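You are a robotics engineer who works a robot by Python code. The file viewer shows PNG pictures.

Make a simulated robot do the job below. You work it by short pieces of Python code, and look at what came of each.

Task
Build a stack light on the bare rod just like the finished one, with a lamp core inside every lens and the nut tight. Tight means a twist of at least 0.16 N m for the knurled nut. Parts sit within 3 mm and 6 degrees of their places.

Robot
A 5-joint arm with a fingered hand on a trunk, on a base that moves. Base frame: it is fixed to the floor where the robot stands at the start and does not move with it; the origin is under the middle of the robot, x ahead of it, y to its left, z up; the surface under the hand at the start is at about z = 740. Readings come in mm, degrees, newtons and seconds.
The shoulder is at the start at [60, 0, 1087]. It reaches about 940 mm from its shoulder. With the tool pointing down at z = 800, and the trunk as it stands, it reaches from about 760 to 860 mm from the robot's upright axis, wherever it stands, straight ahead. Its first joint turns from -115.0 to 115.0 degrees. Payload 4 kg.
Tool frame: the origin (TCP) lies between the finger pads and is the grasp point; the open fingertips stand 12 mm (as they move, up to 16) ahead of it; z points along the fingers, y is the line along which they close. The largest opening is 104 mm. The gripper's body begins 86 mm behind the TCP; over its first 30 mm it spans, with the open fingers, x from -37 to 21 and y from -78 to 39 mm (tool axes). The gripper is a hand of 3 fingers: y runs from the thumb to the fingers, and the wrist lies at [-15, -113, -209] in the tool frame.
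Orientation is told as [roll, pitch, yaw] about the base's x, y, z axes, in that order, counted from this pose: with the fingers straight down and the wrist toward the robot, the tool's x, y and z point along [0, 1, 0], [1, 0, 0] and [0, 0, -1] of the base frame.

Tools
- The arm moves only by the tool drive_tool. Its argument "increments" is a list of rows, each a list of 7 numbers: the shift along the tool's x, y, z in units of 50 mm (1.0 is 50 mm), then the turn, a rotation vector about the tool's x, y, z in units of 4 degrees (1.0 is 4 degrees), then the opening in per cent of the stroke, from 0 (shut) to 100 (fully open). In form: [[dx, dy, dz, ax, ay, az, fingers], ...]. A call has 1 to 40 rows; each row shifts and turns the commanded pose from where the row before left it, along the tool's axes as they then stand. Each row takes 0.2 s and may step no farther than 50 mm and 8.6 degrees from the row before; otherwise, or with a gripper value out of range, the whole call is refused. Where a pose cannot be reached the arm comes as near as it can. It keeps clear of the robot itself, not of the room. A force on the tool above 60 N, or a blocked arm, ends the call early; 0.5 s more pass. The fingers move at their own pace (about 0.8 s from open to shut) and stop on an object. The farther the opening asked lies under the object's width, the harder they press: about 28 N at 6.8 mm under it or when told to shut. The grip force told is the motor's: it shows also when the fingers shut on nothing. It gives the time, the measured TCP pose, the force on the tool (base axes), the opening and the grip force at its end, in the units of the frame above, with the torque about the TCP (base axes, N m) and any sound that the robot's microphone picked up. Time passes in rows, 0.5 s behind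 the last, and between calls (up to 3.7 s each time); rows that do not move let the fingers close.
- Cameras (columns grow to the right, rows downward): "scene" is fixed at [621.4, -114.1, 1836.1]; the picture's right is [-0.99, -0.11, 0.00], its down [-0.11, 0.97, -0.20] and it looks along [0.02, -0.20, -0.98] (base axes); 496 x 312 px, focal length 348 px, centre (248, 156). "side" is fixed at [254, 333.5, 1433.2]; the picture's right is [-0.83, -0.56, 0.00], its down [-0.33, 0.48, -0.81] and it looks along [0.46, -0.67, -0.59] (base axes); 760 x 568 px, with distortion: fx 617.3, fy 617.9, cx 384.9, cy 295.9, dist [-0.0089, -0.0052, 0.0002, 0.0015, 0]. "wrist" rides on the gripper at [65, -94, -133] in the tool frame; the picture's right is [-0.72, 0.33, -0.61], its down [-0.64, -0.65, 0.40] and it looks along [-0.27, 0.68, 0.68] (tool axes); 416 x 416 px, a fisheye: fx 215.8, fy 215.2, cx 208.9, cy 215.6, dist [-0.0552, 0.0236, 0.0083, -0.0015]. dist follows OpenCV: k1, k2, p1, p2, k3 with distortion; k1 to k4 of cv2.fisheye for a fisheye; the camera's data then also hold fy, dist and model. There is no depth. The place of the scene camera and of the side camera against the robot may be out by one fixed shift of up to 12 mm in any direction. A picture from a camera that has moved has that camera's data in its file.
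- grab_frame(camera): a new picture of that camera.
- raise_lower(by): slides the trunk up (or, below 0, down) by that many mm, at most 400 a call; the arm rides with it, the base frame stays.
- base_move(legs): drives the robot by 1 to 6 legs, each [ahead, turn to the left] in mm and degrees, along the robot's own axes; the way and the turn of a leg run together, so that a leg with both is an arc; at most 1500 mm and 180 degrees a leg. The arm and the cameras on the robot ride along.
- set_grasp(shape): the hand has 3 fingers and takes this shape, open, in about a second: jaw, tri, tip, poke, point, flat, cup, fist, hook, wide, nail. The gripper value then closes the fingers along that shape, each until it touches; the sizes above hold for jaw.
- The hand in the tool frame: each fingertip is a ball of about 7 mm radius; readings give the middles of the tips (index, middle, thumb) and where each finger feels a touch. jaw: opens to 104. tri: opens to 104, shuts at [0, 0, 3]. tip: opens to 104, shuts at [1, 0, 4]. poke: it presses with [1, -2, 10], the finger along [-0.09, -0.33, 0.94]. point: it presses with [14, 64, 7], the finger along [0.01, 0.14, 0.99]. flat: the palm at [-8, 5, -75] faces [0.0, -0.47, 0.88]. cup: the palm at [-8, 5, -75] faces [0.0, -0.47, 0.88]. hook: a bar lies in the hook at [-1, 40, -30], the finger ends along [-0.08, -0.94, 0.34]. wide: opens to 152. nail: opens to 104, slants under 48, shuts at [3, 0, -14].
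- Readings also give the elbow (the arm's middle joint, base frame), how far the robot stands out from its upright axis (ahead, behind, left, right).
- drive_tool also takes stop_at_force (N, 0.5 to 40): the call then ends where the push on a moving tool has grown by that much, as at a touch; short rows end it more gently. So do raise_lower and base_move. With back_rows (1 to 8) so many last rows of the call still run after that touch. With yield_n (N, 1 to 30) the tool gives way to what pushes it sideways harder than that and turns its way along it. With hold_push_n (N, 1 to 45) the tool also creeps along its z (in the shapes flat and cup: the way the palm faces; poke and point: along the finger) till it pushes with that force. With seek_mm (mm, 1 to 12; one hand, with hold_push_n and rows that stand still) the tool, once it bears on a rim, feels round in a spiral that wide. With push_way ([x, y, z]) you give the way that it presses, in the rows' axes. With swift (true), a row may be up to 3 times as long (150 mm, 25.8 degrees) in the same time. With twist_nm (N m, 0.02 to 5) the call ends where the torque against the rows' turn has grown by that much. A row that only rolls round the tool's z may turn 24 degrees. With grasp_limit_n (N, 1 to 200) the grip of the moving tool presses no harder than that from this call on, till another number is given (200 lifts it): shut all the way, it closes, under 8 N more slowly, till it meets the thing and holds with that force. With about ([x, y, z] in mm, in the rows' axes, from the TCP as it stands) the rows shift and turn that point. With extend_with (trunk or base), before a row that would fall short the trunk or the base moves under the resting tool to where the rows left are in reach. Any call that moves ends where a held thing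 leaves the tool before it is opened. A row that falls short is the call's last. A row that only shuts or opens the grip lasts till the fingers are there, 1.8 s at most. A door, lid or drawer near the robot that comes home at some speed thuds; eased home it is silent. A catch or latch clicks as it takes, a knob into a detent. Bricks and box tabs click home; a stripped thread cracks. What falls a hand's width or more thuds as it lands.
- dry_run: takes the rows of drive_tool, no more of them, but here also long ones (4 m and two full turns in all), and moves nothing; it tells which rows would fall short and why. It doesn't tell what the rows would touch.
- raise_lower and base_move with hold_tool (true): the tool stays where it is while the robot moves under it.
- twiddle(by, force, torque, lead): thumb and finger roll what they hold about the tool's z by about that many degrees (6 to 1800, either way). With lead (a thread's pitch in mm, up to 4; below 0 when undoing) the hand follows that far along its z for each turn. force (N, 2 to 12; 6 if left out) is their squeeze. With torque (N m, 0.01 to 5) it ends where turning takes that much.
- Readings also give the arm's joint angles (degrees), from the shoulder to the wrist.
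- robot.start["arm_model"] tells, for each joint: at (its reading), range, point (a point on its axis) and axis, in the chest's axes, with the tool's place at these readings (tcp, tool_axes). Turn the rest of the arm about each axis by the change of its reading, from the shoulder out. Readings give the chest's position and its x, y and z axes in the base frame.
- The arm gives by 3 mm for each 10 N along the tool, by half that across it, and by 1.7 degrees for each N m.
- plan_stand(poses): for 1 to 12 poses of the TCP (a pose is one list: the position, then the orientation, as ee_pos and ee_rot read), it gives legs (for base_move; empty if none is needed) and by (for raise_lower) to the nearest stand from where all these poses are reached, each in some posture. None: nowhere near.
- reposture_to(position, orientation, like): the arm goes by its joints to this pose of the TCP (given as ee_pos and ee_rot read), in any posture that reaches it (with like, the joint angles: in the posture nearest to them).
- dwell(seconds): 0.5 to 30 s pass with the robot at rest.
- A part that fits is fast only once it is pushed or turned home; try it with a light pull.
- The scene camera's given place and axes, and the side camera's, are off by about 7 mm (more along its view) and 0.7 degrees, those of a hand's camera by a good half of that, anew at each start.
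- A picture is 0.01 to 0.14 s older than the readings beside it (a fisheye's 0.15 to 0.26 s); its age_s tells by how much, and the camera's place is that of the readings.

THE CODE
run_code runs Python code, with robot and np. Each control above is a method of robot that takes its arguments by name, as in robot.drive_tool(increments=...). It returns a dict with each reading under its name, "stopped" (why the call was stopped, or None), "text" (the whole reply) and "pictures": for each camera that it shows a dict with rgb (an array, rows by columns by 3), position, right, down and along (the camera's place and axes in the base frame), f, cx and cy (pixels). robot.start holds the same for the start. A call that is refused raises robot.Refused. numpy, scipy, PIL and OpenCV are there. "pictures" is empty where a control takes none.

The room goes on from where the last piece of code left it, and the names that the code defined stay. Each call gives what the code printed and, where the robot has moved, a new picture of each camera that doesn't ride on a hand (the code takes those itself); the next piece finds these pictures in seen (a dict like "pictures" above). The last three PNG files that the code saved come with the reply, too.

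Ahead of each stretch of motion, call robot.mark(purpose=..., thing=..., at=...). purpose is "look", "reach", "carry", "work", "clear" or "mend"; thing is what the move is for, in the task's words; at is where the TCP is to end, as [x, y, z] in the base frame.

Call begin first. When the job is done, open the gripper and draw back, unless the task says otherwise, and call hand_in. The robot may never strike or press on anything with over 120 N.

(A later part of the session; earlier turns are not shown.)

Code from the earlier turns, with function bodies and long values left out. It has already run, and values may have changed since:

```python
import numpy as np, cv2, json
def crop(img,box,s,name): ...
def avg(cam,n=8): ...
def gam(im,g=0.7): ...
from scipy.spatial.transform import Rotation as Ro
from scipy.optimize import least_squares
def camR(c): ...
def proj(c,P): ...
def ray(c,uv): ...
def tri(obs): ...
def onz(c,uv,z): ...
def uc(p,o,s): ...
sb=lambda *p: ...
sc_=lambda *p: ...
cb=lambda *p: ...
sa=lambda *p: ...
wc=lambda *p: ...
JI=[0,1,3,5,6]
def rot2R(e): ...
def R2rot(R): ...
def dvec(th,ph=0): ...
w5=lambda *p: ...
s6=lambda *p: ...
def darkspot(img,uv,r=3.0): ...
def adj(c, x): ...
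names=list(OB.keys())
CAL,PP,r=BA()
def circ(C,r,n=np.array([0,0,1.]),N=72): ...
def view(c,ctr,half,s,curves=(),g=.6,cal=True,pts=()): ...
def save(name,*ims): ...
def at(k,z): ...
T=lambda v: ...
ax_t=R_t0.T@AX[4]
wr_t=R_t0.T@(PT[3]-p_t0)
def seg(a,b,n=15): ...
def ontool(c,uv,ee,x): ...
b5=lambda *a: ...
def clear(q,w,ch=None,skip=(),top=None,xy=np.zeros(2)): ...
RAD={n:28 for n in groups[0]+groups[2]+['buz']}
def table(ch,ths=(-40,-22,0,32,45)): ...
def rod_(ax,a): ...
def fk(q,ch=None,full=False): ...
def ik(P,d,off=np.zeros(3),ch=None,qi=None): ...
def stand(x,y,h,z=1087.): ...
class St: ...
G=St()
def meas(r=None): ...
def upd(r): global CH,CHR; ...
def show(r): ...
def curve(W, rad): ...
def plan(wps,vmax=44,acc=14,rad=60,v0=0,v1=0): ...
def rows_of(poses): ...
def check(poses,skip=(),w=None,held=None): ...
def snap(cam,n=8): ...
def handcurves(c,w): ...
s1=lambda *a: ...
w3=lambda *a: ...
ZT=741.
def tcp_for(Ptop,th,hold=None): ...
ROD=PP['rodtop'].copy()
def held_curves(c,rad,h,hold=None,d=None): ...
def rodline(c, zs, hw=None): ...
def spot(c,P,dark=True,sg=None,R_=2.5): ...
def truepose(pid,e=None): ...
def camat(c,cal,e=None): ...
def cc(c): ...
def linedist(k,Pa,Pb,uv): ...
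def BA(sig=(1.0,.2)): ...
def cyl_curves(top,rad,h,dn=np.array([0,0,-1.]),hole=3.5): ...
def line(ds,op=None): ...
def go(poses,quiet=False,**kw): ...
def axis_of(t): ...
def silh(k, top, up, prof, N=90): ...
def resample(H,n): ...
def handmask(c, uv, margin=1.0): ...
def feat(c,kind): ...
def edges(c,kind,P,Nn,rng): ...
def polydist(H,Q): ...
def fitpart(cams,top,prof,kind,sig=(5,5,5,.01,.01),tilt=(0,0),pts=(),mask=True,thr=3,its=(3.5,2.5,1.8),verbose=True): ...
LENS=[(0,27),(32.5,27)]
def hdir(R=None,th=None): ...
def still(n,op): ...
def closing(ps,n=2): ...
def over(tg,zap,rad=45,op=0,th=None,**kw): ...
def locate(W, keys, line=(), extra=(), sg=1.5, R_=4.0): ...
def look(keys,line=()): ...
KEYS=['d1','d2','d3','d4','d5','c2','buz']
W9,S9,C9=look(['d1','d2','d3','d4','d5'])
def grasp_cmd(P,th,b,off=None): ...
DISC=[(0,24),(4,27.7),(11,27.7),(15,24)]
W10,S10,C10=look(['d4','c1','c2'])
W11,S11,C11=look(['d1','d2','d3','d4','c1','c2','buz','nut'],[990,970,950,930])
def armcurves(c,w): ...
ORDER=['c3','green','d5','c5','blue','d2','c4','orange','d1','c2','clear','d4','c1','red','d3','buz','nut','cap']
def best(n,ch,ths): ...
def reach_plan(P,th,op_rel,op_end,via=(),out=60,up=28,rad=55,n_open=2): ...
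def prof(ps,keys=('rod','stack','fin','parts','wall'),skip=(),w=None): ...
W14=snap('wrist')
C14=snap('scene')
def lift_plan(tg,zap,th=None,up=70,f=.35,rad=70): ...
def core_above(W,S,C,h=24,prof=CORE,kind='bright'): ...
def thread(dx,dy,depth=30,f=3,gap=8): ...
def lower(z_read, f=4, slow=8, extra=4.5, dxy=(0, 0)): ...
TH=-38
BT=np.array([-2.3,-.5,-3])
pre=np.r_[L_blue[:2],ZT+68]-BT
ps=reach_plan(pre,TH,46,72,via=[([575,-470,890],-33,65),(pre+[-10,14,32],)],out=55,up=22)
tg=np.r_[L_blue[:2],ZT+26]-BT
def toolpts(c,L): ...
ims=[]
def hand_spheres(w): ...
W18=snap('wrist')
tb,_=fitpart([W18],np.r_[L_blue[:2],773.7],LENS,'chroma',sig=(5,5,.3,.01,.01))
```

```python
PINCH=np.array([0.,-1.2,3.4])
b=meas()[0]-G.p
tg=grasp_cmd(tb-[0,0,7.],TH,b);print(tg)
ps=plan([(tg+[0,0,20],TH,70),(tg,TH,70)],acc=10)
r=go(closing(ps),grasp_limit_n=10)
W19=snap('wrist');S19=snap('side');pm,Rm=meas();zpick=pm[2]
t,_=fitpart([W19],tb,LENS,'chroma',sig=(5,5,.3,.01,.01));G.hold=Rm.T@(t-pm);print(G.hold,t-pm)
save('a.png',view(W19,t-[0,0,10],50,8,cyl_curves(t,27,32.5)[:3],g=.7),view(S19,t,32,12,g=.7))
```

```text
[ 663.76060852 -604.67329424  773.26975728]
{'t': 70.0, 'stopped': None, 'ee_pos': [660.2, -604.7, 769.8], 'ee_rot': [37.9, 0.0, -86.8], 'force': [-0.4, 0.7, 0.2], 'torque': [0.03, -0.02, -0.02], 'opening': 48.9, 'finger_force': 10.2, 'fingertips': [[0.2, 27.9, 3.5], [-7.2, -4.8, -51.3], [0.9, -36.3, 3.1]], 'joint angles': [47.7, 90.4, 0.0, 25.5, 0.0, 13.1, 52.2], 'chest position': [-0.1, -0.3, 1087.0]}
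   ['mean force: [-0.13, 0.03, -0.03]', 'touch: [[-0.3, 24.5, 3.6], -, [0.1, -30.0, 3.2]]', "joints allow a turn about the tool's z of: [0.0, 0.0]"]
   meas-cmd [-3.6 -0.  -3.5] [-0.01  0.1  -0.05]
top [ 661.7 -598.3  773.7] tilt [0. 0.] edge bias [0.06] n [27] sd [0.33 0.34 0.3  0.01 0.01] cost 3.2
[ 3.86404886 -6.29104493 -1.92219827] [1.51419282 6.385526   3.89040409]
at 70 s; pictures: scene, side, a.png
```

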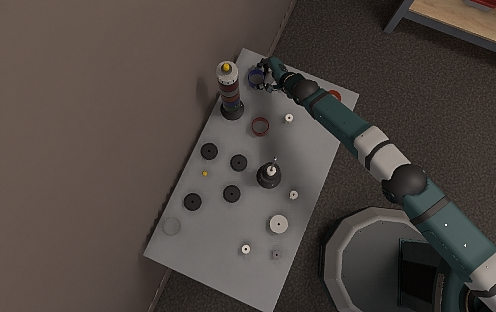

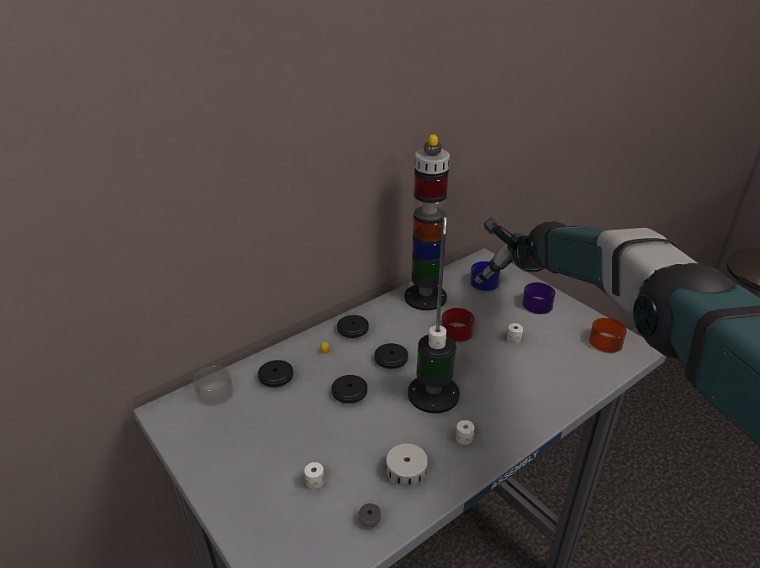

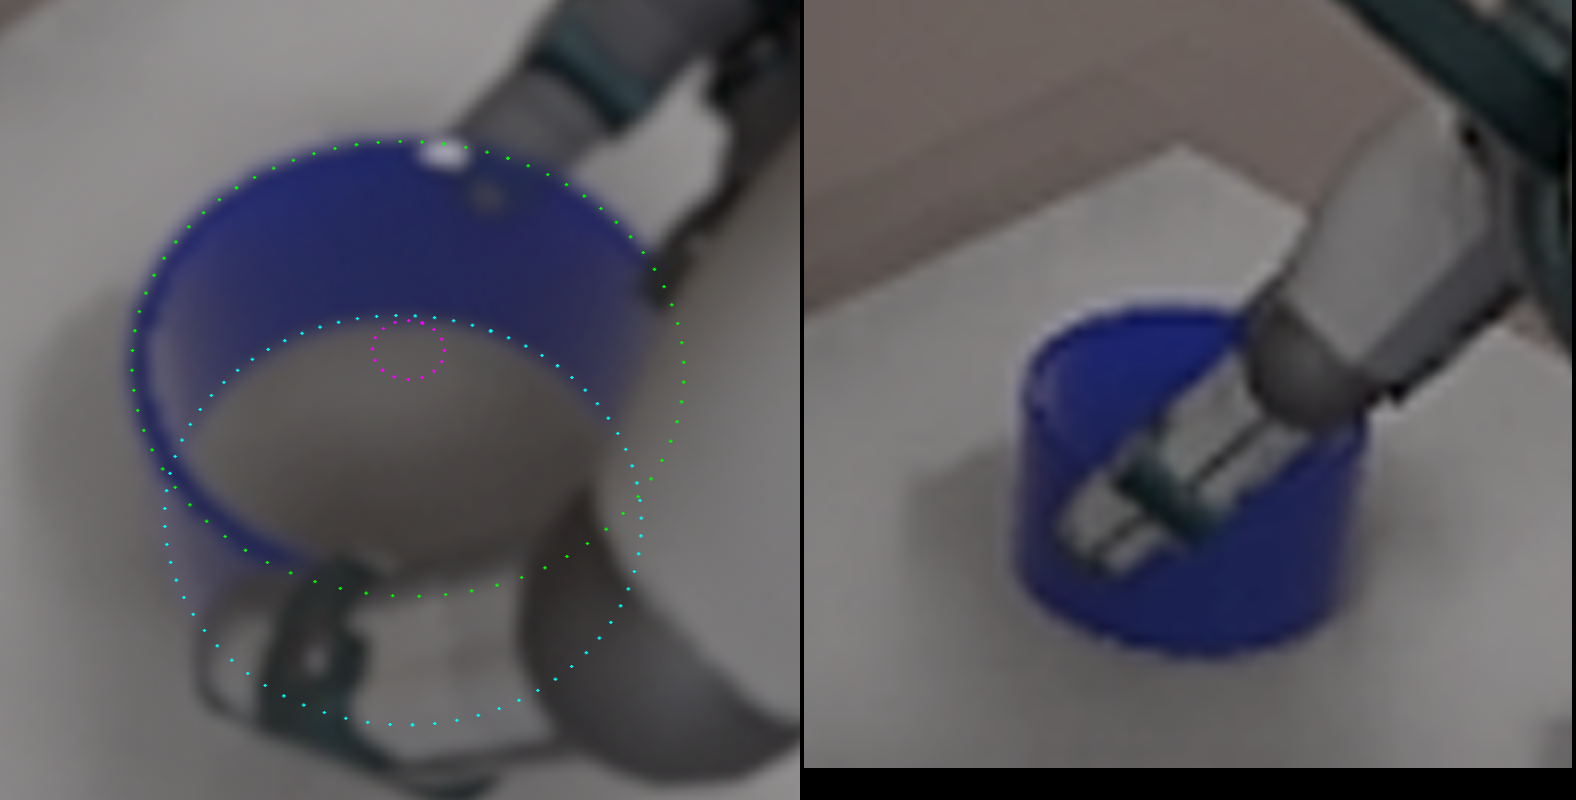

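```python
G.gone.add('blue');G.op=0;G.hold[1]=-5.5
def lens_plan(tg,zap=1140,th=None,f=.4,up=60,rad=55):
    th=G.th if th is None else th
    return plan([(G.p+[0,0,up],G.th,0),(np.r_[G.p[:2]*(1-f)+tg[:2]*f,zap],th,0),(np.r_[tg[:2],zap],th,0),(tg,th,0)],rad=rad)
BL=np.array([-2.2,-.9,-2.8])
tg=tcp_for(np.r_[ROD[:2],880],TH)-BL;tg[2]=zpick+100+12-BL[2];print(tg)
ps=lens_plan(tg,f=.5);o=check(ps,w=49,skip=['stack'],held=(28,30));print(np.array([np.r_[x[0],np.hypot(*(x[0]-tg)[:2])] for x in ps]).round()[8:18])
```

```text
[ 588.50438901 -283.97118551  884.6       ]
22 rows {'rod': (13, 21), 'fin': (48, 5), 'wall': (69, 0), 'parts': (58, 0), 'held-rod': (-26, 16), 'held-fin': (34, 7)} maxrot 0.62
[[ 636. -487. 1058.  209.]
 [ 632. -468. 1095.  189.]
 [ 625. -440. 1126.  160.]
 [ 616. -401. 1139.  121.]
 [ 606. -360. 1140.   79.]
 [ 597. -320. 1138.   37.]
 [ 590. -289. 1113.    5.]
 [ 589. -284. 1071.    0.]
 [ 589. -284. 1029.    0.]
 [ 589. -284.  987.    0.]]
at 70 s; pictures: none, as the robot has not moved
```

```python
robot.mark(purpose='carry',thing='blue lens',at=list(tg-[0,0,12]))
r=go(ps)
W20,S20,C20=look(KEYS,[980,1000,1020])
def lens_above(W,S,C,ztop,kind='chroma'):
    pt,Rt=truepose(W['pid']);t0=pt+Rt@G.hold;print('guess-rod',(t0-ROD)[:2].round(1),t0[2].round(1),'expected top',ztop)
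    t0[2]=(t0[2]+ztop)/2;res=[]
    for cams in([W],[S],[W,S]):
        t,tl=fitpart(cams,t0,LENS,kind,sig=(3,3,.7,2,2));bo=(t-axis_of(tl)*32.5-ROD)[:2];print('  bottom-rod',bo.round(1));res.append(bo)
    cv=cyl_curves(t,27,32.5,-axis_of(tl))[:3]+[circ(np.r_[ROD[:2],t[2]],27),np.linspace(ROD,np.r_[ROD[:2],t[2]-30],80)]
    save('a.png',view(W,t-[0,0,15],50,6,cv[:3]+cv[4:],g=.6),view(S,t-[0,0,22],33,9,cv[:3],g=.6),view(C,t,15,18,[cv[0],cv[3]],g=.5))
    return res
lens_above(W20,S20,C20,739.5+100+33+12)
```

```text
{'t': 74.9, 'stopped': None, 'ee_pos': [585.5, -283.8, 879.7], 'ee_rot': [37.8, 0.0, -71.0], 'force': [-0.5, 0.6, 0.6], 'torque': [0.02, -0.01, 0.01], 'opening': 46.7, 'finger_force': 10.1, 'fingertips': [[0.6, 28.5, 3.8], [-8.7, -1.3, -59.3], [-1.4, -35.1, 2.7]], 'joint angles': [31.9, 36.2, 0.0, 117.9, 0.0, -24.9, 52.2], 'chest position': [-0.2, -0.1, 1087.0]}
   ['touch: [[-1.4, 25.0, 5.0], -, [-0.1, -30.0, 2.8]]', "joints allow a turn about the tool's z of: [0.0, 0.0]"]
   meas-cmd [-3.   0.2 -4.9] [-0.07  0.19  0.01]
pose 12 err [ 0.42  0.33  0.08 -0.03  0.04  0.04] true-cmd [-2.6  0.5 -4.8] ['d1', 'd2', 'd3', 'd4', 'c2', 'buz'] 3 res [ 0.  -0.2 -0.2  0.3  0.4  0.8 -0.2 -0.3  0.4 -0.2 -0.2 -0.  -5.9  0.4
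 -0. ]
guess-rod [-0.4  1.4] 883.7 expected top 884.5
top [ 585.  -276.5  884.1] tilt [ 2.1 -0.1] edge bias [0.53] n [28] sd [0.73 0.61 0.69 1.77 1.35] cost 4.1
  bottom-rod [-2.4  2.6]
top [ 584.9 -275.9  884. ] tilt [-0.5  1.6] edge bias [-0.] n [60] sd [0.52 0.96 0.7  1.03 1.72] cost 10.5
  bottom-rod [-1.1  2.3]
top [ 585.  -276.1  884. ] tilt [0.4 1.1] edge bias [0.1  0.11] n [28, 59] sd [0.4  0.49 0.45 1.05 0.96] cost 14.9
  bottom-rod [-1.6  2.3]
at 75 s; pictures: scene, side, a.png
```

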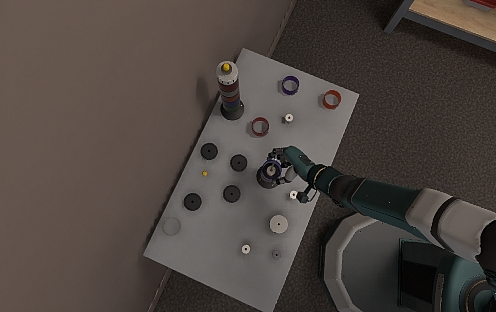

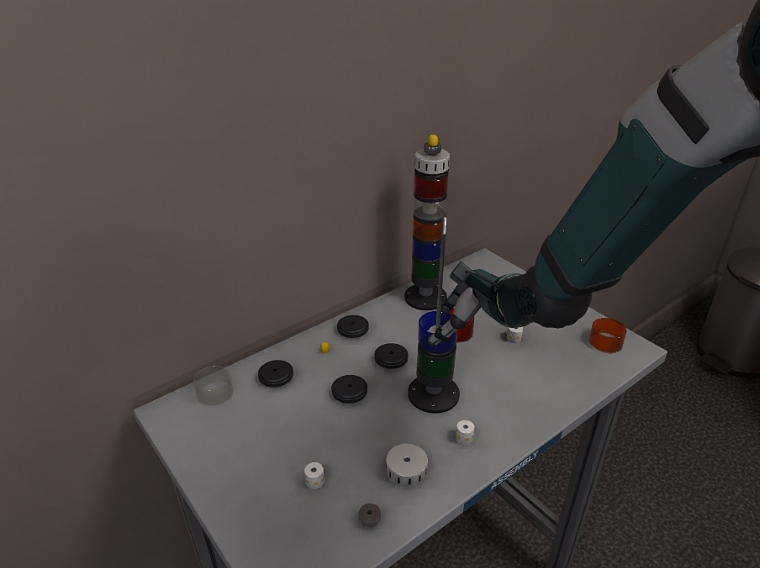

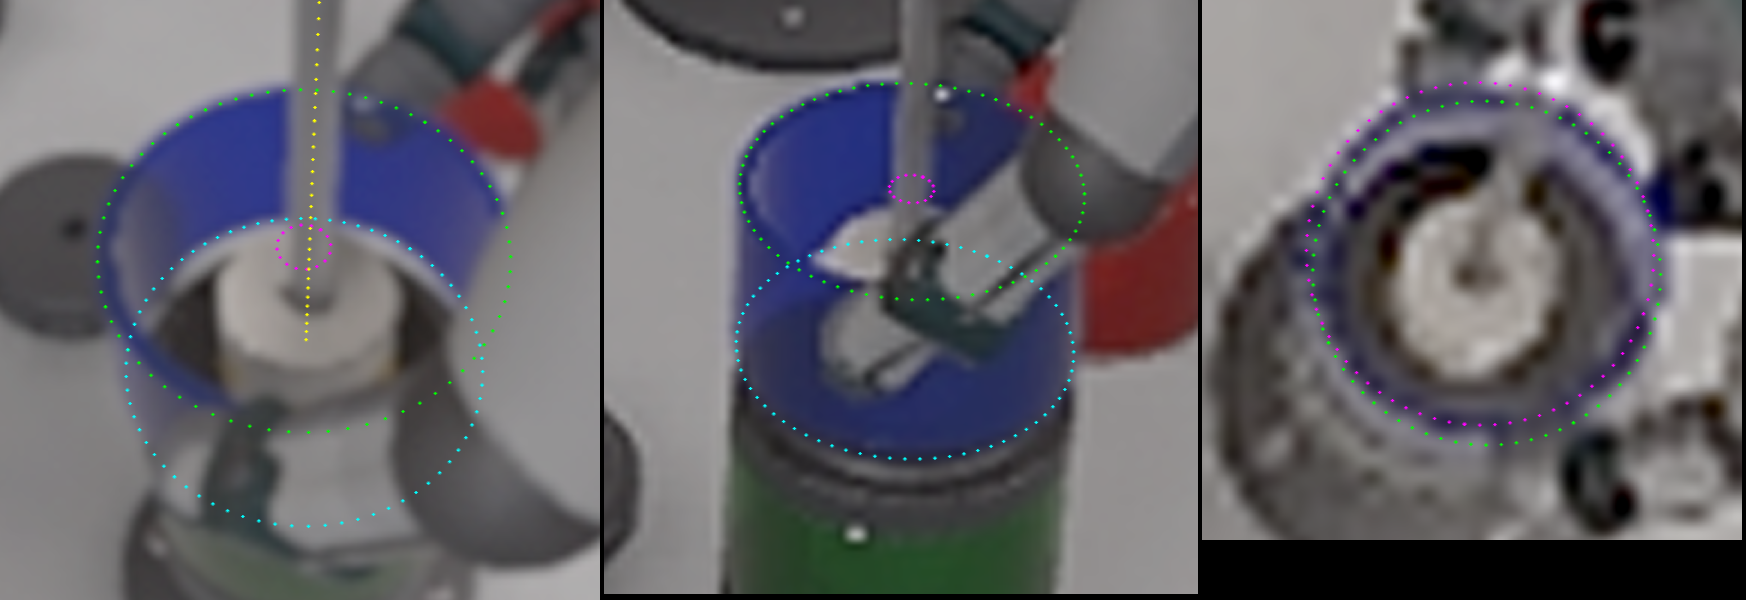

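```python
def seat(dx,dy,z_read,f=4,extra=4.5):
    d=meas()[0][2]-z_read
    zs=list(np.arange(2.5,d-2,2.5));zs+=list(np.arange(max(d-2,1.5),d+extra,1.5))
    r=go(line([(dx,dy,-z) for z in zs]),stop_at_force=f);print('   seated at',r['ee_pos'][2],'expected',z_read);return r
r=seat(.5,-.9,zpick+99.5)
W21=snap('wrist');S21=snap('side')
save('a.png',view(W21,meas()[0]-[0,0,10],55,7,g=.5),view(S21,meas()[0]-[0,0,20],36,11,g=.5))
```

```text
{'t': 77.3, 'stopped': "stopped in row 8: the force on the tool changed by as much as was asked; the commanded pose now lies on the row's line, as far along as the tool got", 'ee_pos': [586.1, -284.9, 868.7], 'ee_rot': [37.8, 0.0, -71.0], 'force': [-0.1, -0.6, 1.6], 'torque': [-0.01, -0.03, -0.01], 'opening': 46.7, 'finger_force': 9.7, 'fingertips': [[0.6, 28.5, 3.8], [-8.7, -1.3, -59.3], [-1.4, -35.1, 2.7]], 'joint angles': [32.0, 37.9, 0.0, 117.3, 0.0, -26.2, 52.2], 'chest position': [-0.3, -0.2, 1087.0]}
   ['touch: [[0.6, 23.5, 4.3], -, [-0.7, -30.0, 3.1]]', "joints allow a turn about the tool's z of: [0.0, 0.0]", "stopped in row 8: the force on the tool changed by as much as was asked; the commanded pose now lies on the row's line, as far along as the tool got"]
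   meas-cmd [-3.   0.2 -4.9] [-0.07  0.19  0.07]
   seated at 868.7 expected 869.3
at 77 s; pictures: scene, side, a.png
```

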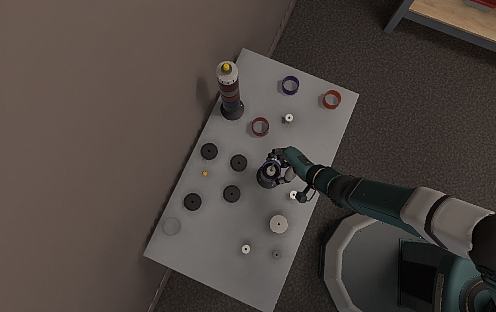

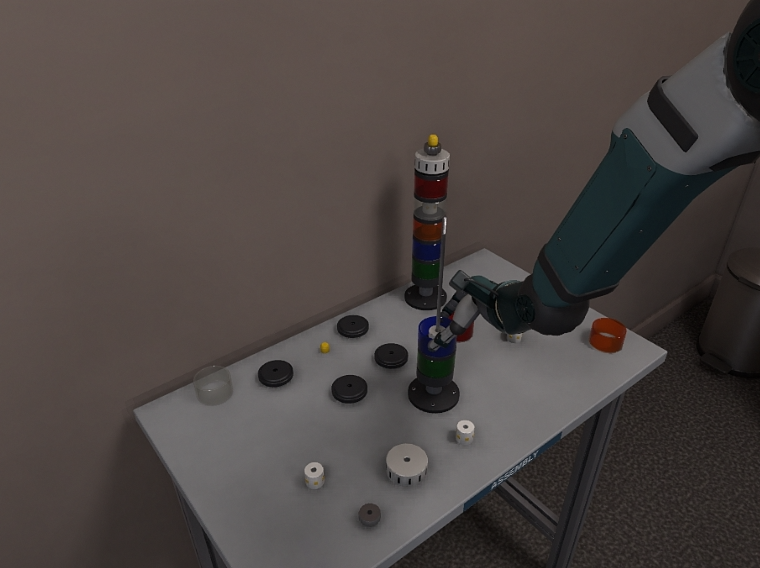

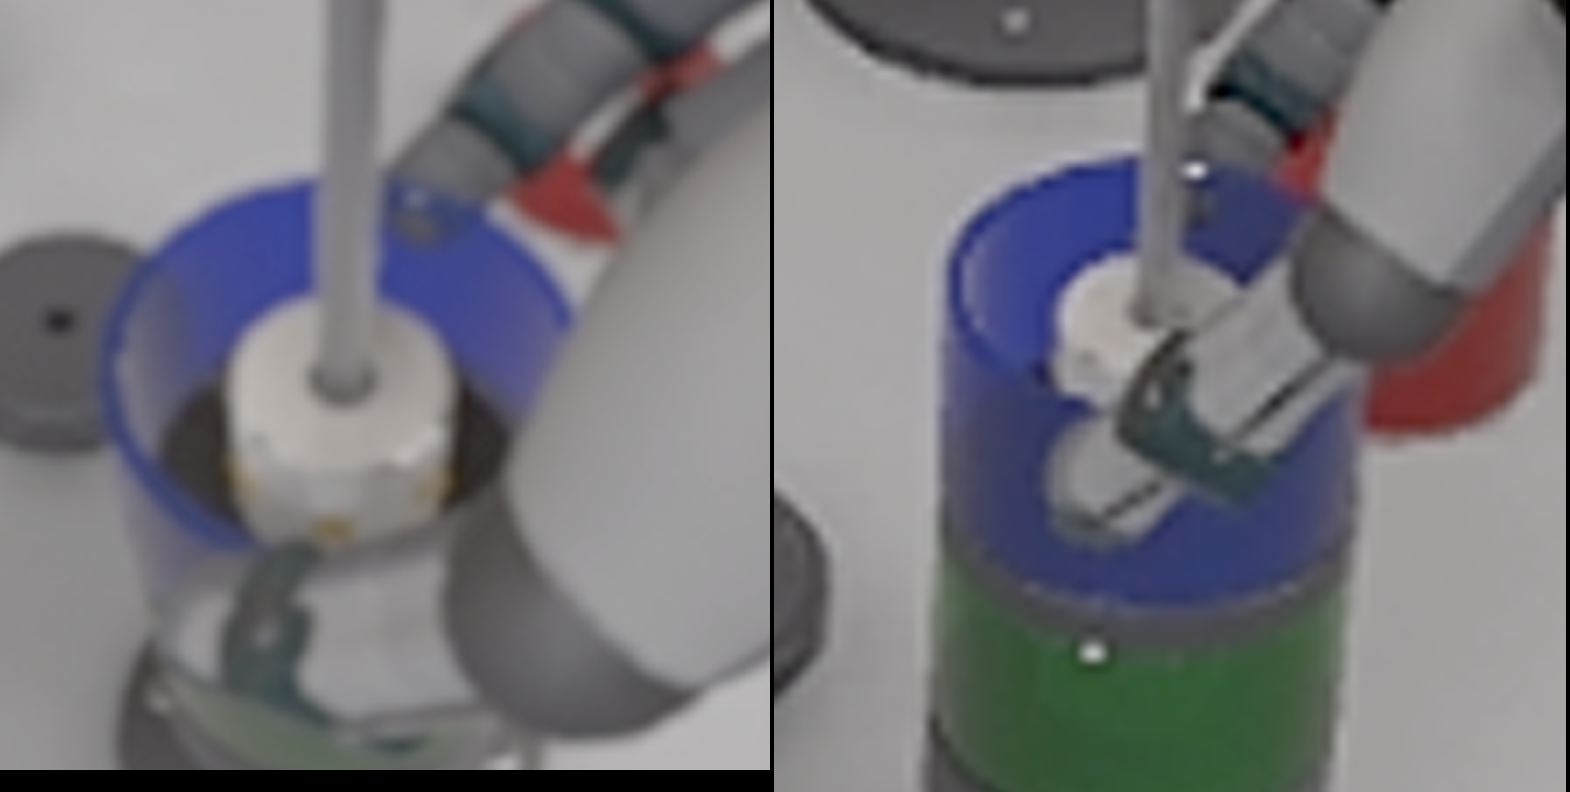

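```python
def score(n,ch,th):
    i=ORDER.index(n);tier=i//3;top=[804+40*tier,804+40*tier,833+40*tier][i%3] if i<15 else (1004 if n=='buz' else 1027)
    z=ZT+(11 if n[0]=='d' or n in('cap','nut') else 22 if n[0]=='c' and n!='clear' or n=='buz' else 28);worst={}
    for dz in(0,40,100,180):
        p_,R_,q,e=ik(at(n,z+dz),dvec(th),ch=ch)
        if e>.5 or q[2]<20 or q[2]>143: return f'{n}:x'
        o=clear(q,2*RAD[n]+12,ch,skip=ORDER[:i+1],top=top)
        for k,v in o.items(): worst[k]=min(v,worst.get(k,999))
    m=sorted(worst,key=worst.get)[:2];return f'{n}:{worst[m[0]]:.0f}{m[0][0]}'+(f',{worst[m[1]]:.0f}{m[1][0]}' if worst[m[1]]<20 else '')
TS={'d2':(45,50,55),'c4':(-28,),'orange':(-28,),'d1':(-20,-24),'c2':(-28,),'clear':(-30,-38),'d4':(-26,),'c1':(-26,),'red':(-24,-32),'d3':(-24,0),'buz':(0,-24),'nut':(0,),'cap':(0,-24)}
for x,y in[(130,200),(150,220),(150,250),(170,280),(180,220),(190,260)]:
    ch=stand(x,y,0)
    print(x,y,'edge',round(466-(x*.953-y*.303)),' '.join(score(n,ch,th) for n in TS for th in TS[n]))
```

```text
130 200 edge 403 d2:9s d2:11s,15p d2:2p,14s c4:49p orange:109p d1:18s d1:10s,18r c2:41p clear:22w clear:24w d4:45p c1:58p red:9s red:11s d3:29s d3:49s buz:46p buz:31p nut:169s cap:38w cap:39s
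150 220 edge 390 d2:12s d2:15s,17p d2:4p,18s c4:49p orange:108p d1:21s d1:14s c2:41p clear:23w clear:25w d4:45p c1:58p red:3s red:5s d3:29s d3:52s buz:44p buz:30p nut:169s cap:39w cap:45s
150 250 edge 399 d2:15s d2:18s,18p d2:6p c4:50p orange:108p d1:x d1:17s,20p c2:40p clear:24w clear:26w d4:45p c1:57p red:1s red:2s d3:28s d3:54p buz:43p buz:30p nut:169s cap:39w cap:49s
170 280 edge 389 d2:19s d2:22p d2:10p c4:49p orange:x d1:x d1:x c2:40p clear:25w clear:28w d4:45p c1:56p red:-5s,20r red:-4s d3:28s d3:54p buz:41p buz:30p nut:169s cap:39w cap:56s
180 220 edge 361 d2:15s d2:18s,19p d2:6p c4:50p orange:107p d1:21p d1:17s,19p c2:40p clear:23w clear:26w d4:45p c1:58p red:-2s red:-0s d3:28s d3:54p buz:43p buz:30p nut:x cap:39w cap:49s
190 260 edge 364 d2:20s d2:23p d2:11p c4:49p orange:106p d1:20p d1:19p c2:40p clear:25w clear:27w d4:45p c1:56p red:-7s,18r red:-6s,19r d3:28s d3:55p buz:40p buz:30p nut:169s cap:39w cap:56s
at 77 s; pictures: none, as the robot has not moved
```

```python
G.top=873
def integ(legs,n=12):
    x=y=h=0.;out=[]
    for a,t in legs:
        for i in range(n):
            h+=t/n/2;x+=a/n*np.cos(np.radians(h));y+=a/n*np.sin(np.radians(h));h+=t/n/2;out.append((x,y,h))
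    return np.array(out)
r_=least_squares(lambda v:integ([[40,v[0]],[v[1],0],[40,-v[0]]])[-1,:2]-[135,207],[60,180]);a,d=r_.x
legs=[[40.,float(a)],[float(d),0.],[40.,float(-a)]];print(legs)
ps=reach_plan(np.array([440,-310,950.]),-10,76,76,out=65,up=30,rad=60)
prof(ps)
q=ps[-1][3]
for x,y,h in integ(legs)[::2]:
    ch=stand(x,y,h);c=clear(q,80,ch,skip=G.gone,top=G.top);print(round(x),round(y),round(h),fk(q,ch)[0].round(),{k:round(v) for k,v in c.items() if v<90},'edge',round(466-(x*.953-y*.303)))
```

```text
[[40.0, 66.552144536694], [180.41435833035047, 0.0], [40.0, -66.552144536694]]
[ 589. -285.  874.] -38 76 {'rod': 16, 'stack': 2}
[ 589. -285.  874.] -38 76 {'rod': 16, 'stack': 2}
[ 583. -287.  876.] -38 76 {'rod': 19, 'stack': 4}
[ 566. -293.  885.] -38 76 {'rod': 34, 'stack': 11}
[ 541. -299.  897.] -36 76 {'stack': 32}
[ 516. -304.  910.] -32 76 {}
[ 496. -307.  921.] -27 76 {}
[ 478. -308.  930.] -22 76 {}
[ 462. -309.  938.] -17 76 {}
[ 450. -310.  945.] -13 76 {}
[ 442. -310.  949.] -11 76 {}
[ 440. -310.  950.] -10 76 {}
3 0 6 [ 471. -266.  950.] {'rod': 75, 'stack': 87} edge 463
10 1 17 [ 520. -169.  950.] {'rod': 76, 'stack': 87} edge 457
16 4 28 [550. -65. 950.] {} edge 452
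22 8 39 [559.  42. 950.] {} edge 448
26 12 50 [547. 150. 950.] {} edge 445
30 18 61 [515. 253. 950.] {} edge 443
38 35 67 [497. 315. 950.] {} edge 441
50 62 67 [509. 343. 950.] {} edge 438
62 90 67 [521. 370. 950.] {} edge 435
73 117 67 [533. 398. 950.] {} edge 432
85 145 67 [545. 426. 950.] {} edge 428
97 172 67 [557. 453. 950.] {} edge 425
105 189 61 [589. 424. 950.] {} edge 423
109 195 50 [629. 332. 950.] {} edge 421
113 199 39 [651. 234. 950.] {} edge 418
119 203 28 [653. 134. 950.] {} edge 414
125 206 17 [636.  35. 950.] {} edge 409
132 207 6 [600. -59. 950.] {} edge 403
at 77 s; pictures: none, as the robot has not moved
```

```python
robot.mark(purpose='clear',thing='blue lens',at=[440.,-310.,950.])
r=go(ps)
W22,S22,C22=look(['d1','d2','d3','d4','c1','c2','c4','buz','nut'],[920,940,960])
fl=[np.r_[np.array([135,207])+336*np.array([np.cos(t),np.sin(t)]),0] for t in np.linspace(-1,2,30)]
save('a.png',view(W22,(208,208),208,2.2,[np.array(fl)],g=.6),view(S22,at('rodbase',850),(40,60),7,g=.6))
```

```text
{'t': 80.6, 'stopped': None, 'ee_pos': [437.9, -309.0, 945.2], 'ee_rot': [10.0, 0.2, -55.2], 'force': [0.3, 0.4, -0.3], 'torque': [0.04, 0.0, -0.03], 'opening': 82.4, 'finger_force': 0.0, 'fingertips': [[0.5, 46.6, 4.3], [-7.7, -4.0, -47.1], [-0.6, -47.6, 3.0]], 'joint angles': [42.2, 14.1, 0.0, 128.2, 0.0, -0.3, 16.3], 'chest position': [-0.2, -0.2, 1087.0]}
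   ["joints allow a turn about the tool's z of: [0.0, 0.0]"]
   meas-cmd [-2.1  1.  -4.8] [ 0.16  0.11 -0.22]
pose 13 err [ 2.1  -0.36  0.08 -0.01 -0.1  -0.31] true-cmd [-0.   0.6 -4.7] ['d3', 'c2', 'c4', 'buz'] 3 res [ 0.2 -0.2 -0.  -0.1 -0.   0.2  0.1 -0.1 -4.1  0.   0.2]
at 81 s; pictures: scene, side, a.png
```

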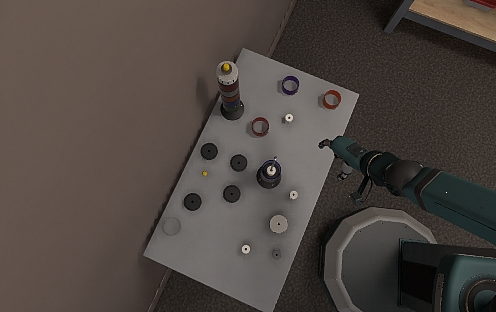

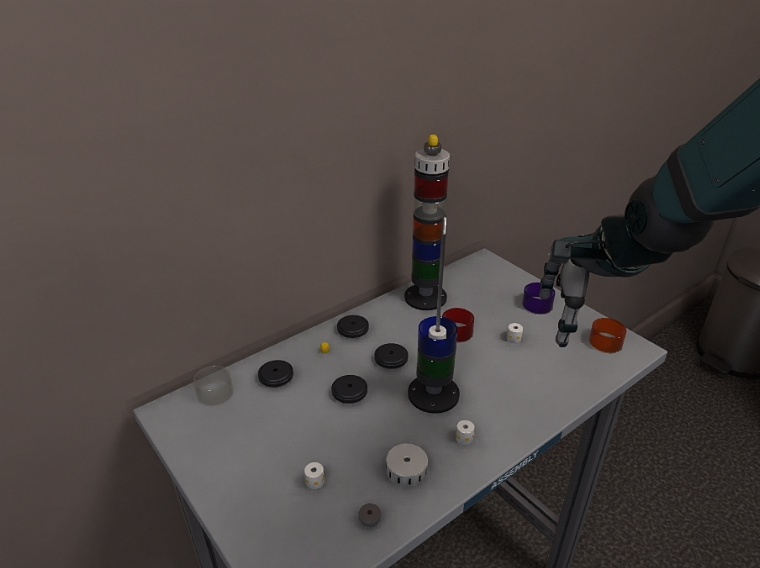

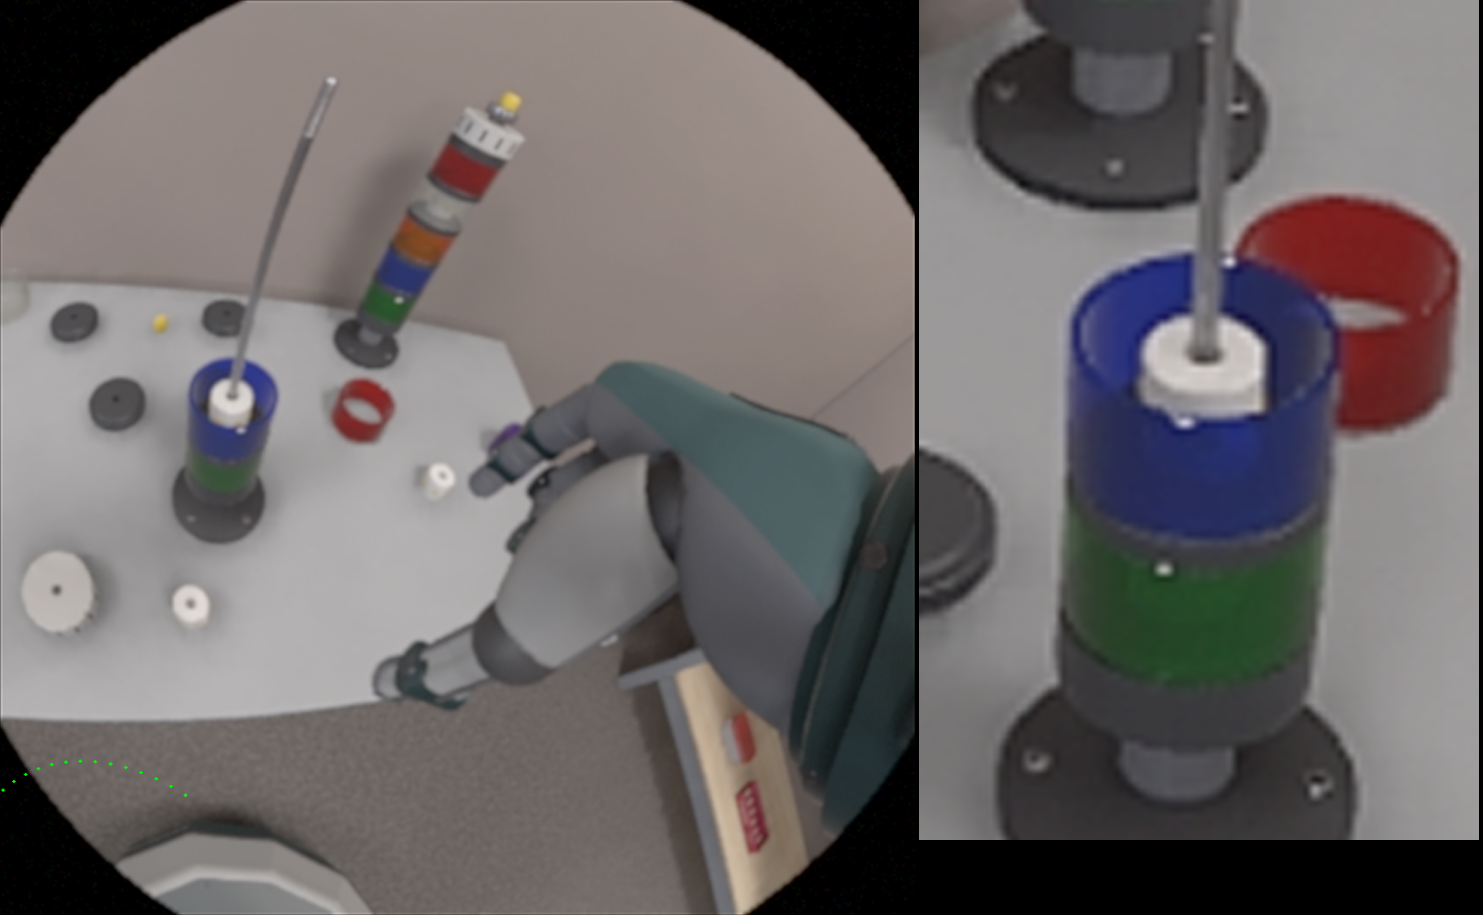

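```python
robot.mark(purpose='reach',thing='disc',at=list(at('d2',ZT+11)))
r=robot.base_move(legs=legs);upd(r);show(r);print(r['robot x, y, heading'],r['chest axes'])
pm,Rm=meas();G.p,G.R,q,e=ik(pm,dvec(G.th),qi=np.array(r['joint angles'])[JI]);print(q,e,Ro.from_matrix(Rm@G.R.T).as_rotvec(degrees=True))
W23,S23,C23=look(['d1','d2','d3','d4','c1','c2','c4','buz','nut'],[920,940,960])
save('a.png',view(W23,(208,208),208,2.5,[np.linspace(ROD,PP['rodbase'],60)],g=.6,pts=[PP[k] for k in names]))
```

```text
{'t': 88.1, 'stopped': None, 'ee_pos': [572.9, -95.6, 944.9], 'ee_rot': [9.9, 0.2, -54.7], 'force': [-0.8, 0.4, 0.4], 'torque': [-0.01, 0.0, -0.02], 'opening': 82.4, 'finger_force': 0.1, 'fingertips': [[0.5, 46.6, 4.3], [-7.7, -4.0, -47.1], [-0.6, -47.6, 3.0]], 'joint angles': [42.3, 14.1, 0.0, 128.2, 0.0, -0.2, 16.3], 'chest position': [133.0, 210.6, 1086.6]}
   []
[128.6, 205.4, 0.6] [[0.9999, 0.0102, 0.0], [-0.0102, 0.9999, 0.0], [0.0, 0.0, 1.0]]
[ 42.37295832  14.23559617 128.15298112  -0.52994202  16.31927076] 3.6619950201226764e-12 [0.105539   0.19713316 0.05668305]
pose 14 err [-0.57  0.3   0.8   0.02 -0.15 -0.11] true-cmd [-0.6  0.3  0.8] ['d2', 'd3', 'd4', 'c1', 'c4', 'nut'] 1 res [-0.3 -0.2  0.1 -0.  -0.4 -0.3 -0.2 -0.   0.3  1.9  0.2 -0.1  4.2]
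at 88 s; pictures: scene, side, a.png
```

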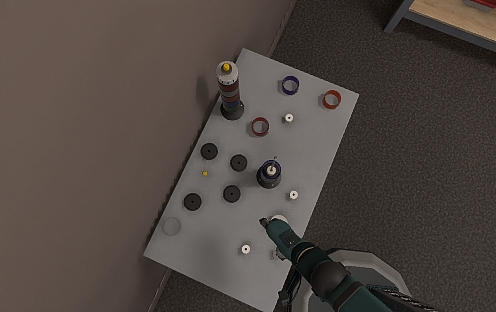

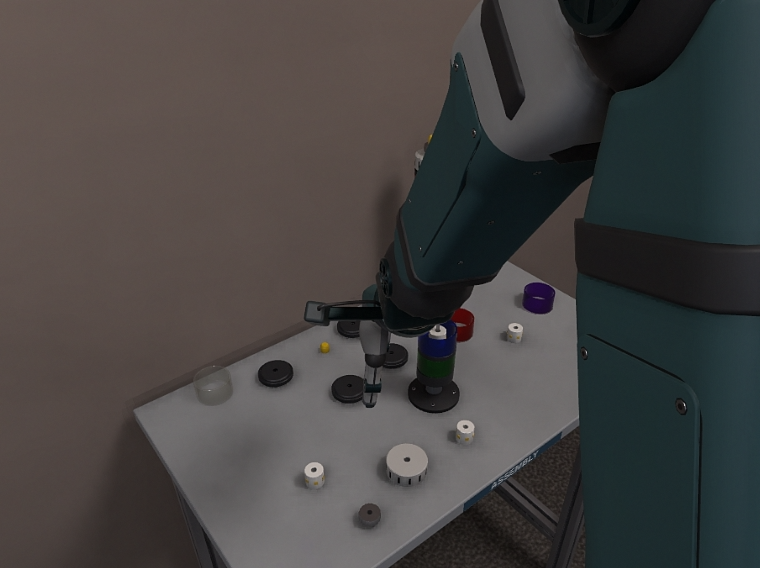

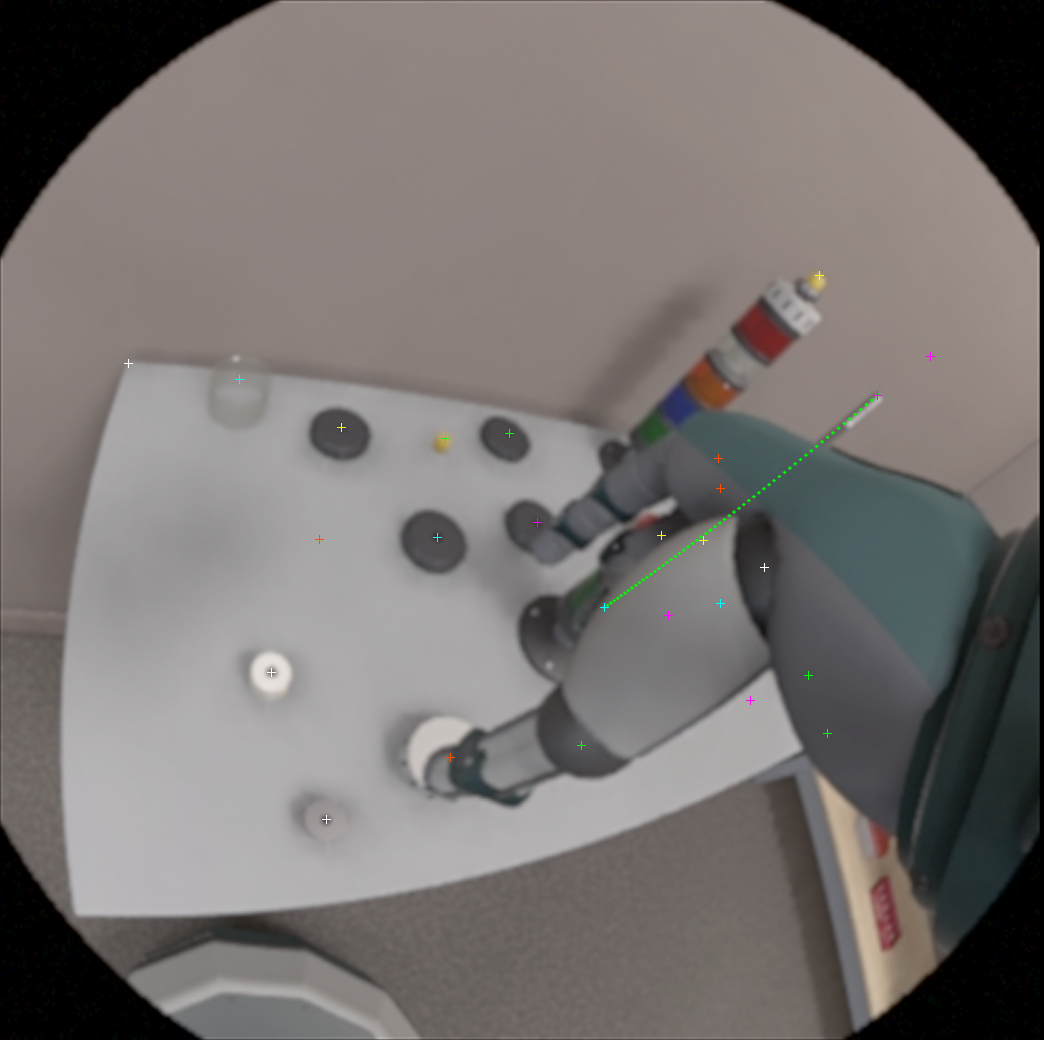

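```python
for th in(48,50,52,54):
    P=grasp_cmd(at('d2',ZT+9.5),th,np.zeros(3));p_,R_,q,e=ik(P,dvec(th));c=clear(q,68,skip=G.gone|{'d2'},top=G.top);print(th,q.round(),{k:round(v,1) for k,v in c.items()})
TH=51
pre=grasp_cmd(at('d2',ZT+52),TH,np.zeros(3))
ps=plan([([672,-255,865],42,70),(pre+[4,10,22],TH,68),(pre,TH,68)],rad=60)
prof(ps)
# which part of the hand is nearest to the stack and the rod
p_,R_,q,e=ik(grasp_cmd(at('d2',ZT+9.5),TH,np.zeros(3)),dvec(TH));H=hand_spheres(68);C=p_+H[:,:3]@R_.T
d=np.hypot(*(C[:,:2]-ROD[:2]).T)-H[:,3]
for i in np.argsort(d)[:8]: print(H[i].round(),C[i].round(),d[i].round())
```

```text
48 [ 45.  66.  85. -28. -62.] {'rod': np.float64(38.9), 'fin': np.float64(144.9), 'wall': np.float64(115.8), 'stack': np.float64(13.9), 'parts': np.float64(21.2)}
50 [ 45.  66.  85. -30. -63.] {'rod': np.float64(40.1), 'fin': np.float64(145.5), 'wall': np.float64(116.0), 'stack': np.float64(15.1), 'parts': np.float64(15.5)}
52 [ 45.  66.  86. -33. -65.] {'rod': np.float64(41.4), 'fin': np.float64(146.2), 'wall': np.float64(116.2), 'stack': np.float64(16.4), 'parts': np.float64(10.0)}
54 [ 45.  67.  86. -35. -66.] {'rod': np.float64(42.7), 'fin': np.float64(146.8), 'wall': np.float64(116.5), 'stack': np.float64(17.7), 'parts': np.float64(4.8)}
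[574. -98. 944.] -9 76 {}
[ 579. -106.  940.] -7 76 {}
[ 587. -118.  934.] -3 75 {}
[ 596. -133.  926.] 2 75 {}
[ 606. -149.  918.] 7 74 {}
[ 616. -165.  910.] 13 73 {}
[ 626. -180.  902.] 18 73 {}
[ 635. -196.  895.] 23 72 {}
[ 645. -211.  887.] 28 72 {'stack': 41}
[ 655. -227.  878.] 33 71 {'stack': 24}
[ 664. -244.  868.] 38 70 {'rod': 39, 'stack': 14}
[ 674. -261.  856.] 43 70 {'rod': 36, 'stack': 11}
[ 683. -279.  838.] 47 69 {'rod': 43, 'stack': 18}
[ 688. -295.  817.] 50 68 {'stack': 23}
[ 688. -305.  801.] 51 68 {'rod': 43, 'stack': 23, 'parts': 39}
[ 687. -308.  795.] 51 68 {'rod': 41, 'stack': 19, 'parts': 33}
[ -15.  -56. -133.   33.] [ 629. -215.  848.] 44.0
[ -15.  -68. -148.   35.] [ 617. -203.  858.] 47.0
[  2. -39. -51.  12.] [ 648. -268.  783.] 50.0
[  2. -39. -38.  10.] [ 647. -279.  775.] 51.0
[  2. -39. -51.  11.] [ 648. -268.  783.] 51.0
[  1. -40. -24.  10.] [ 647. -289.  767.] 52.0
[ -15.  -79. -164.   36.] [ 605. -192.  867.] 53.0
[ -16.  -45. -120.   23.] [ 640. -225.  840.] 53.0
at 88 s; pictures: none, as the robot has not moved
```

```python
ps=plan([([695,-250,862],44,70),(pre+[5,10,22],TH,68),(pre,TH,68)],rad=60)
o=check(ps);assert min(v[0] for v in o.values())>=17
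robot.mark(purpose='reach',thing='disc',at=list(at('d2',ZT+11)))
r=go(ps)
W24=snap('wrist');S24=snap('side');C24=snap('scene')
t,_=fitpart([W24],PP['d2']+[0,0,1.5],DISC,'dark',sig=(3,3,1.5,.01,.01),thr=2);print(PP['d2'])
save('a.png',view(W24,(208,208),208,2,g=.6,pts=[PP[k] for k in names]),view(W24,t,40,10,[circ(t-[0,0,d],r_) for d,r_ in DISC],g=.55))
save('b.png',view(C24,(262,190),(60,60),7,handcurves(C24,70),g=.6),view(C24,(262,190),(60,60),7,g=.6))
```

```text
16 rows {'rod': (41, 15), 'fin': (146, 15), 'wall': (115, 15), 'stack': (19, 15), 'parts': (33, 15)} maxrot 2.17
Traceback (most recent call last):
  File "code58", line 5, in <module>
    r=go(ps)
  File "code22", line 4, in go
    r=robot.drive_tool(increments=rows_of(poses),**kw);upd(r);pm,Rm=meas(r)
Refused: row 4 steps farther than a row can; nothing moved
at 88 s; pictures: scene, side
```

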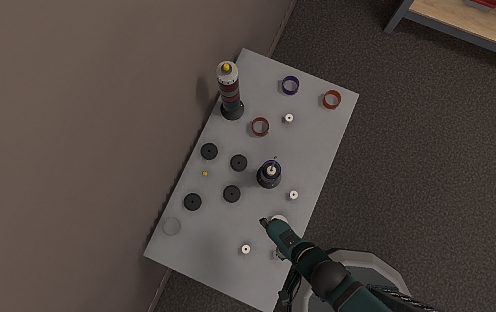

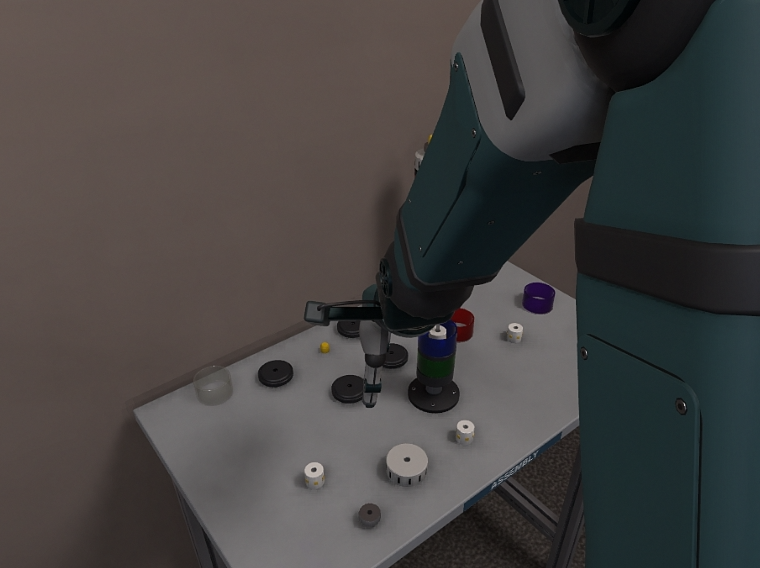

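```python
ps=plan([([695,-250,862],44,70),(pre+[5,10,22],TH,68),(pre,TH,68)],rad=60,vmax=39)
o=check(ps);assert min(v[0] for v in o.values())>=17
robot.mark(purpose='reach',thing='disc',at=list(at('d2',ZT+11)))
r=go(ps)
W24=snap('wrist');S24=snap('side');C24=snap('scene')
t,_=fitpart([W24],PP['d2']+[0,0,1.5],DISC,'dark',sig=(3,3,1.5,.01,.01),thr=2);print(PP['d2'])
save('a.png',view(W24,(208,208),208,2,g=.6,pts=[PP[k] for k in names]),view(W24,t,40,10,[circ(t-[0,0,d],r_) for d,r_ in DISC],g=.55))
save('b.png',view(C24,(262,190),(60,60),7,handcurves(C24,70),g=.6),view(C24,(262,190),(60,60),7,g=.6))
```

```text
18 rows {'rod': (41, 17), 'fin': (146, 17), 'wall': (115, 17), 'stack': (19, 17), 'parts': (33, 17)} maxrot 1.83
{'t': 92.3, 'stopped': None, 'ee_pos': [688.9, -305.4, 794.9], 'ee_rot': [-50.8, 0.2, 1.7], 'force': [-0.1, 0.5, 0.4], 'torque': [-0.03, 0.0, 0.01], 'opening': 71.7, 'finger_force': 0.0, 'fingertips': [[0.1, 41.4, 4.2], [-7.7, -4.0, -47.1], [0.4, -42.1, 3.0]], 'joint angles': [44.8, 60.0, 0.0, 89.0, 0.0, -28.6, -64.0], 'chest position': [133.1, 210.5, 1086.6]}
   ["joints allow a turn about the tool's z of: [0.0, 0.0]"]
   meas-cmd [ 1.7  2.2 -0.2] [0.19 0.21 0.2 ]
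top [ 673.4 -295.9  762.7] tilt [ 0. -0.] edge bias [-3.91] n [80] sd [1.2  1.84 1.06 0.01 0.01] cost 20.1
[ 686.07813165 -310.23623403  754.22510785]
at 92 s; pictures: scene, side, a.png, b.png
```

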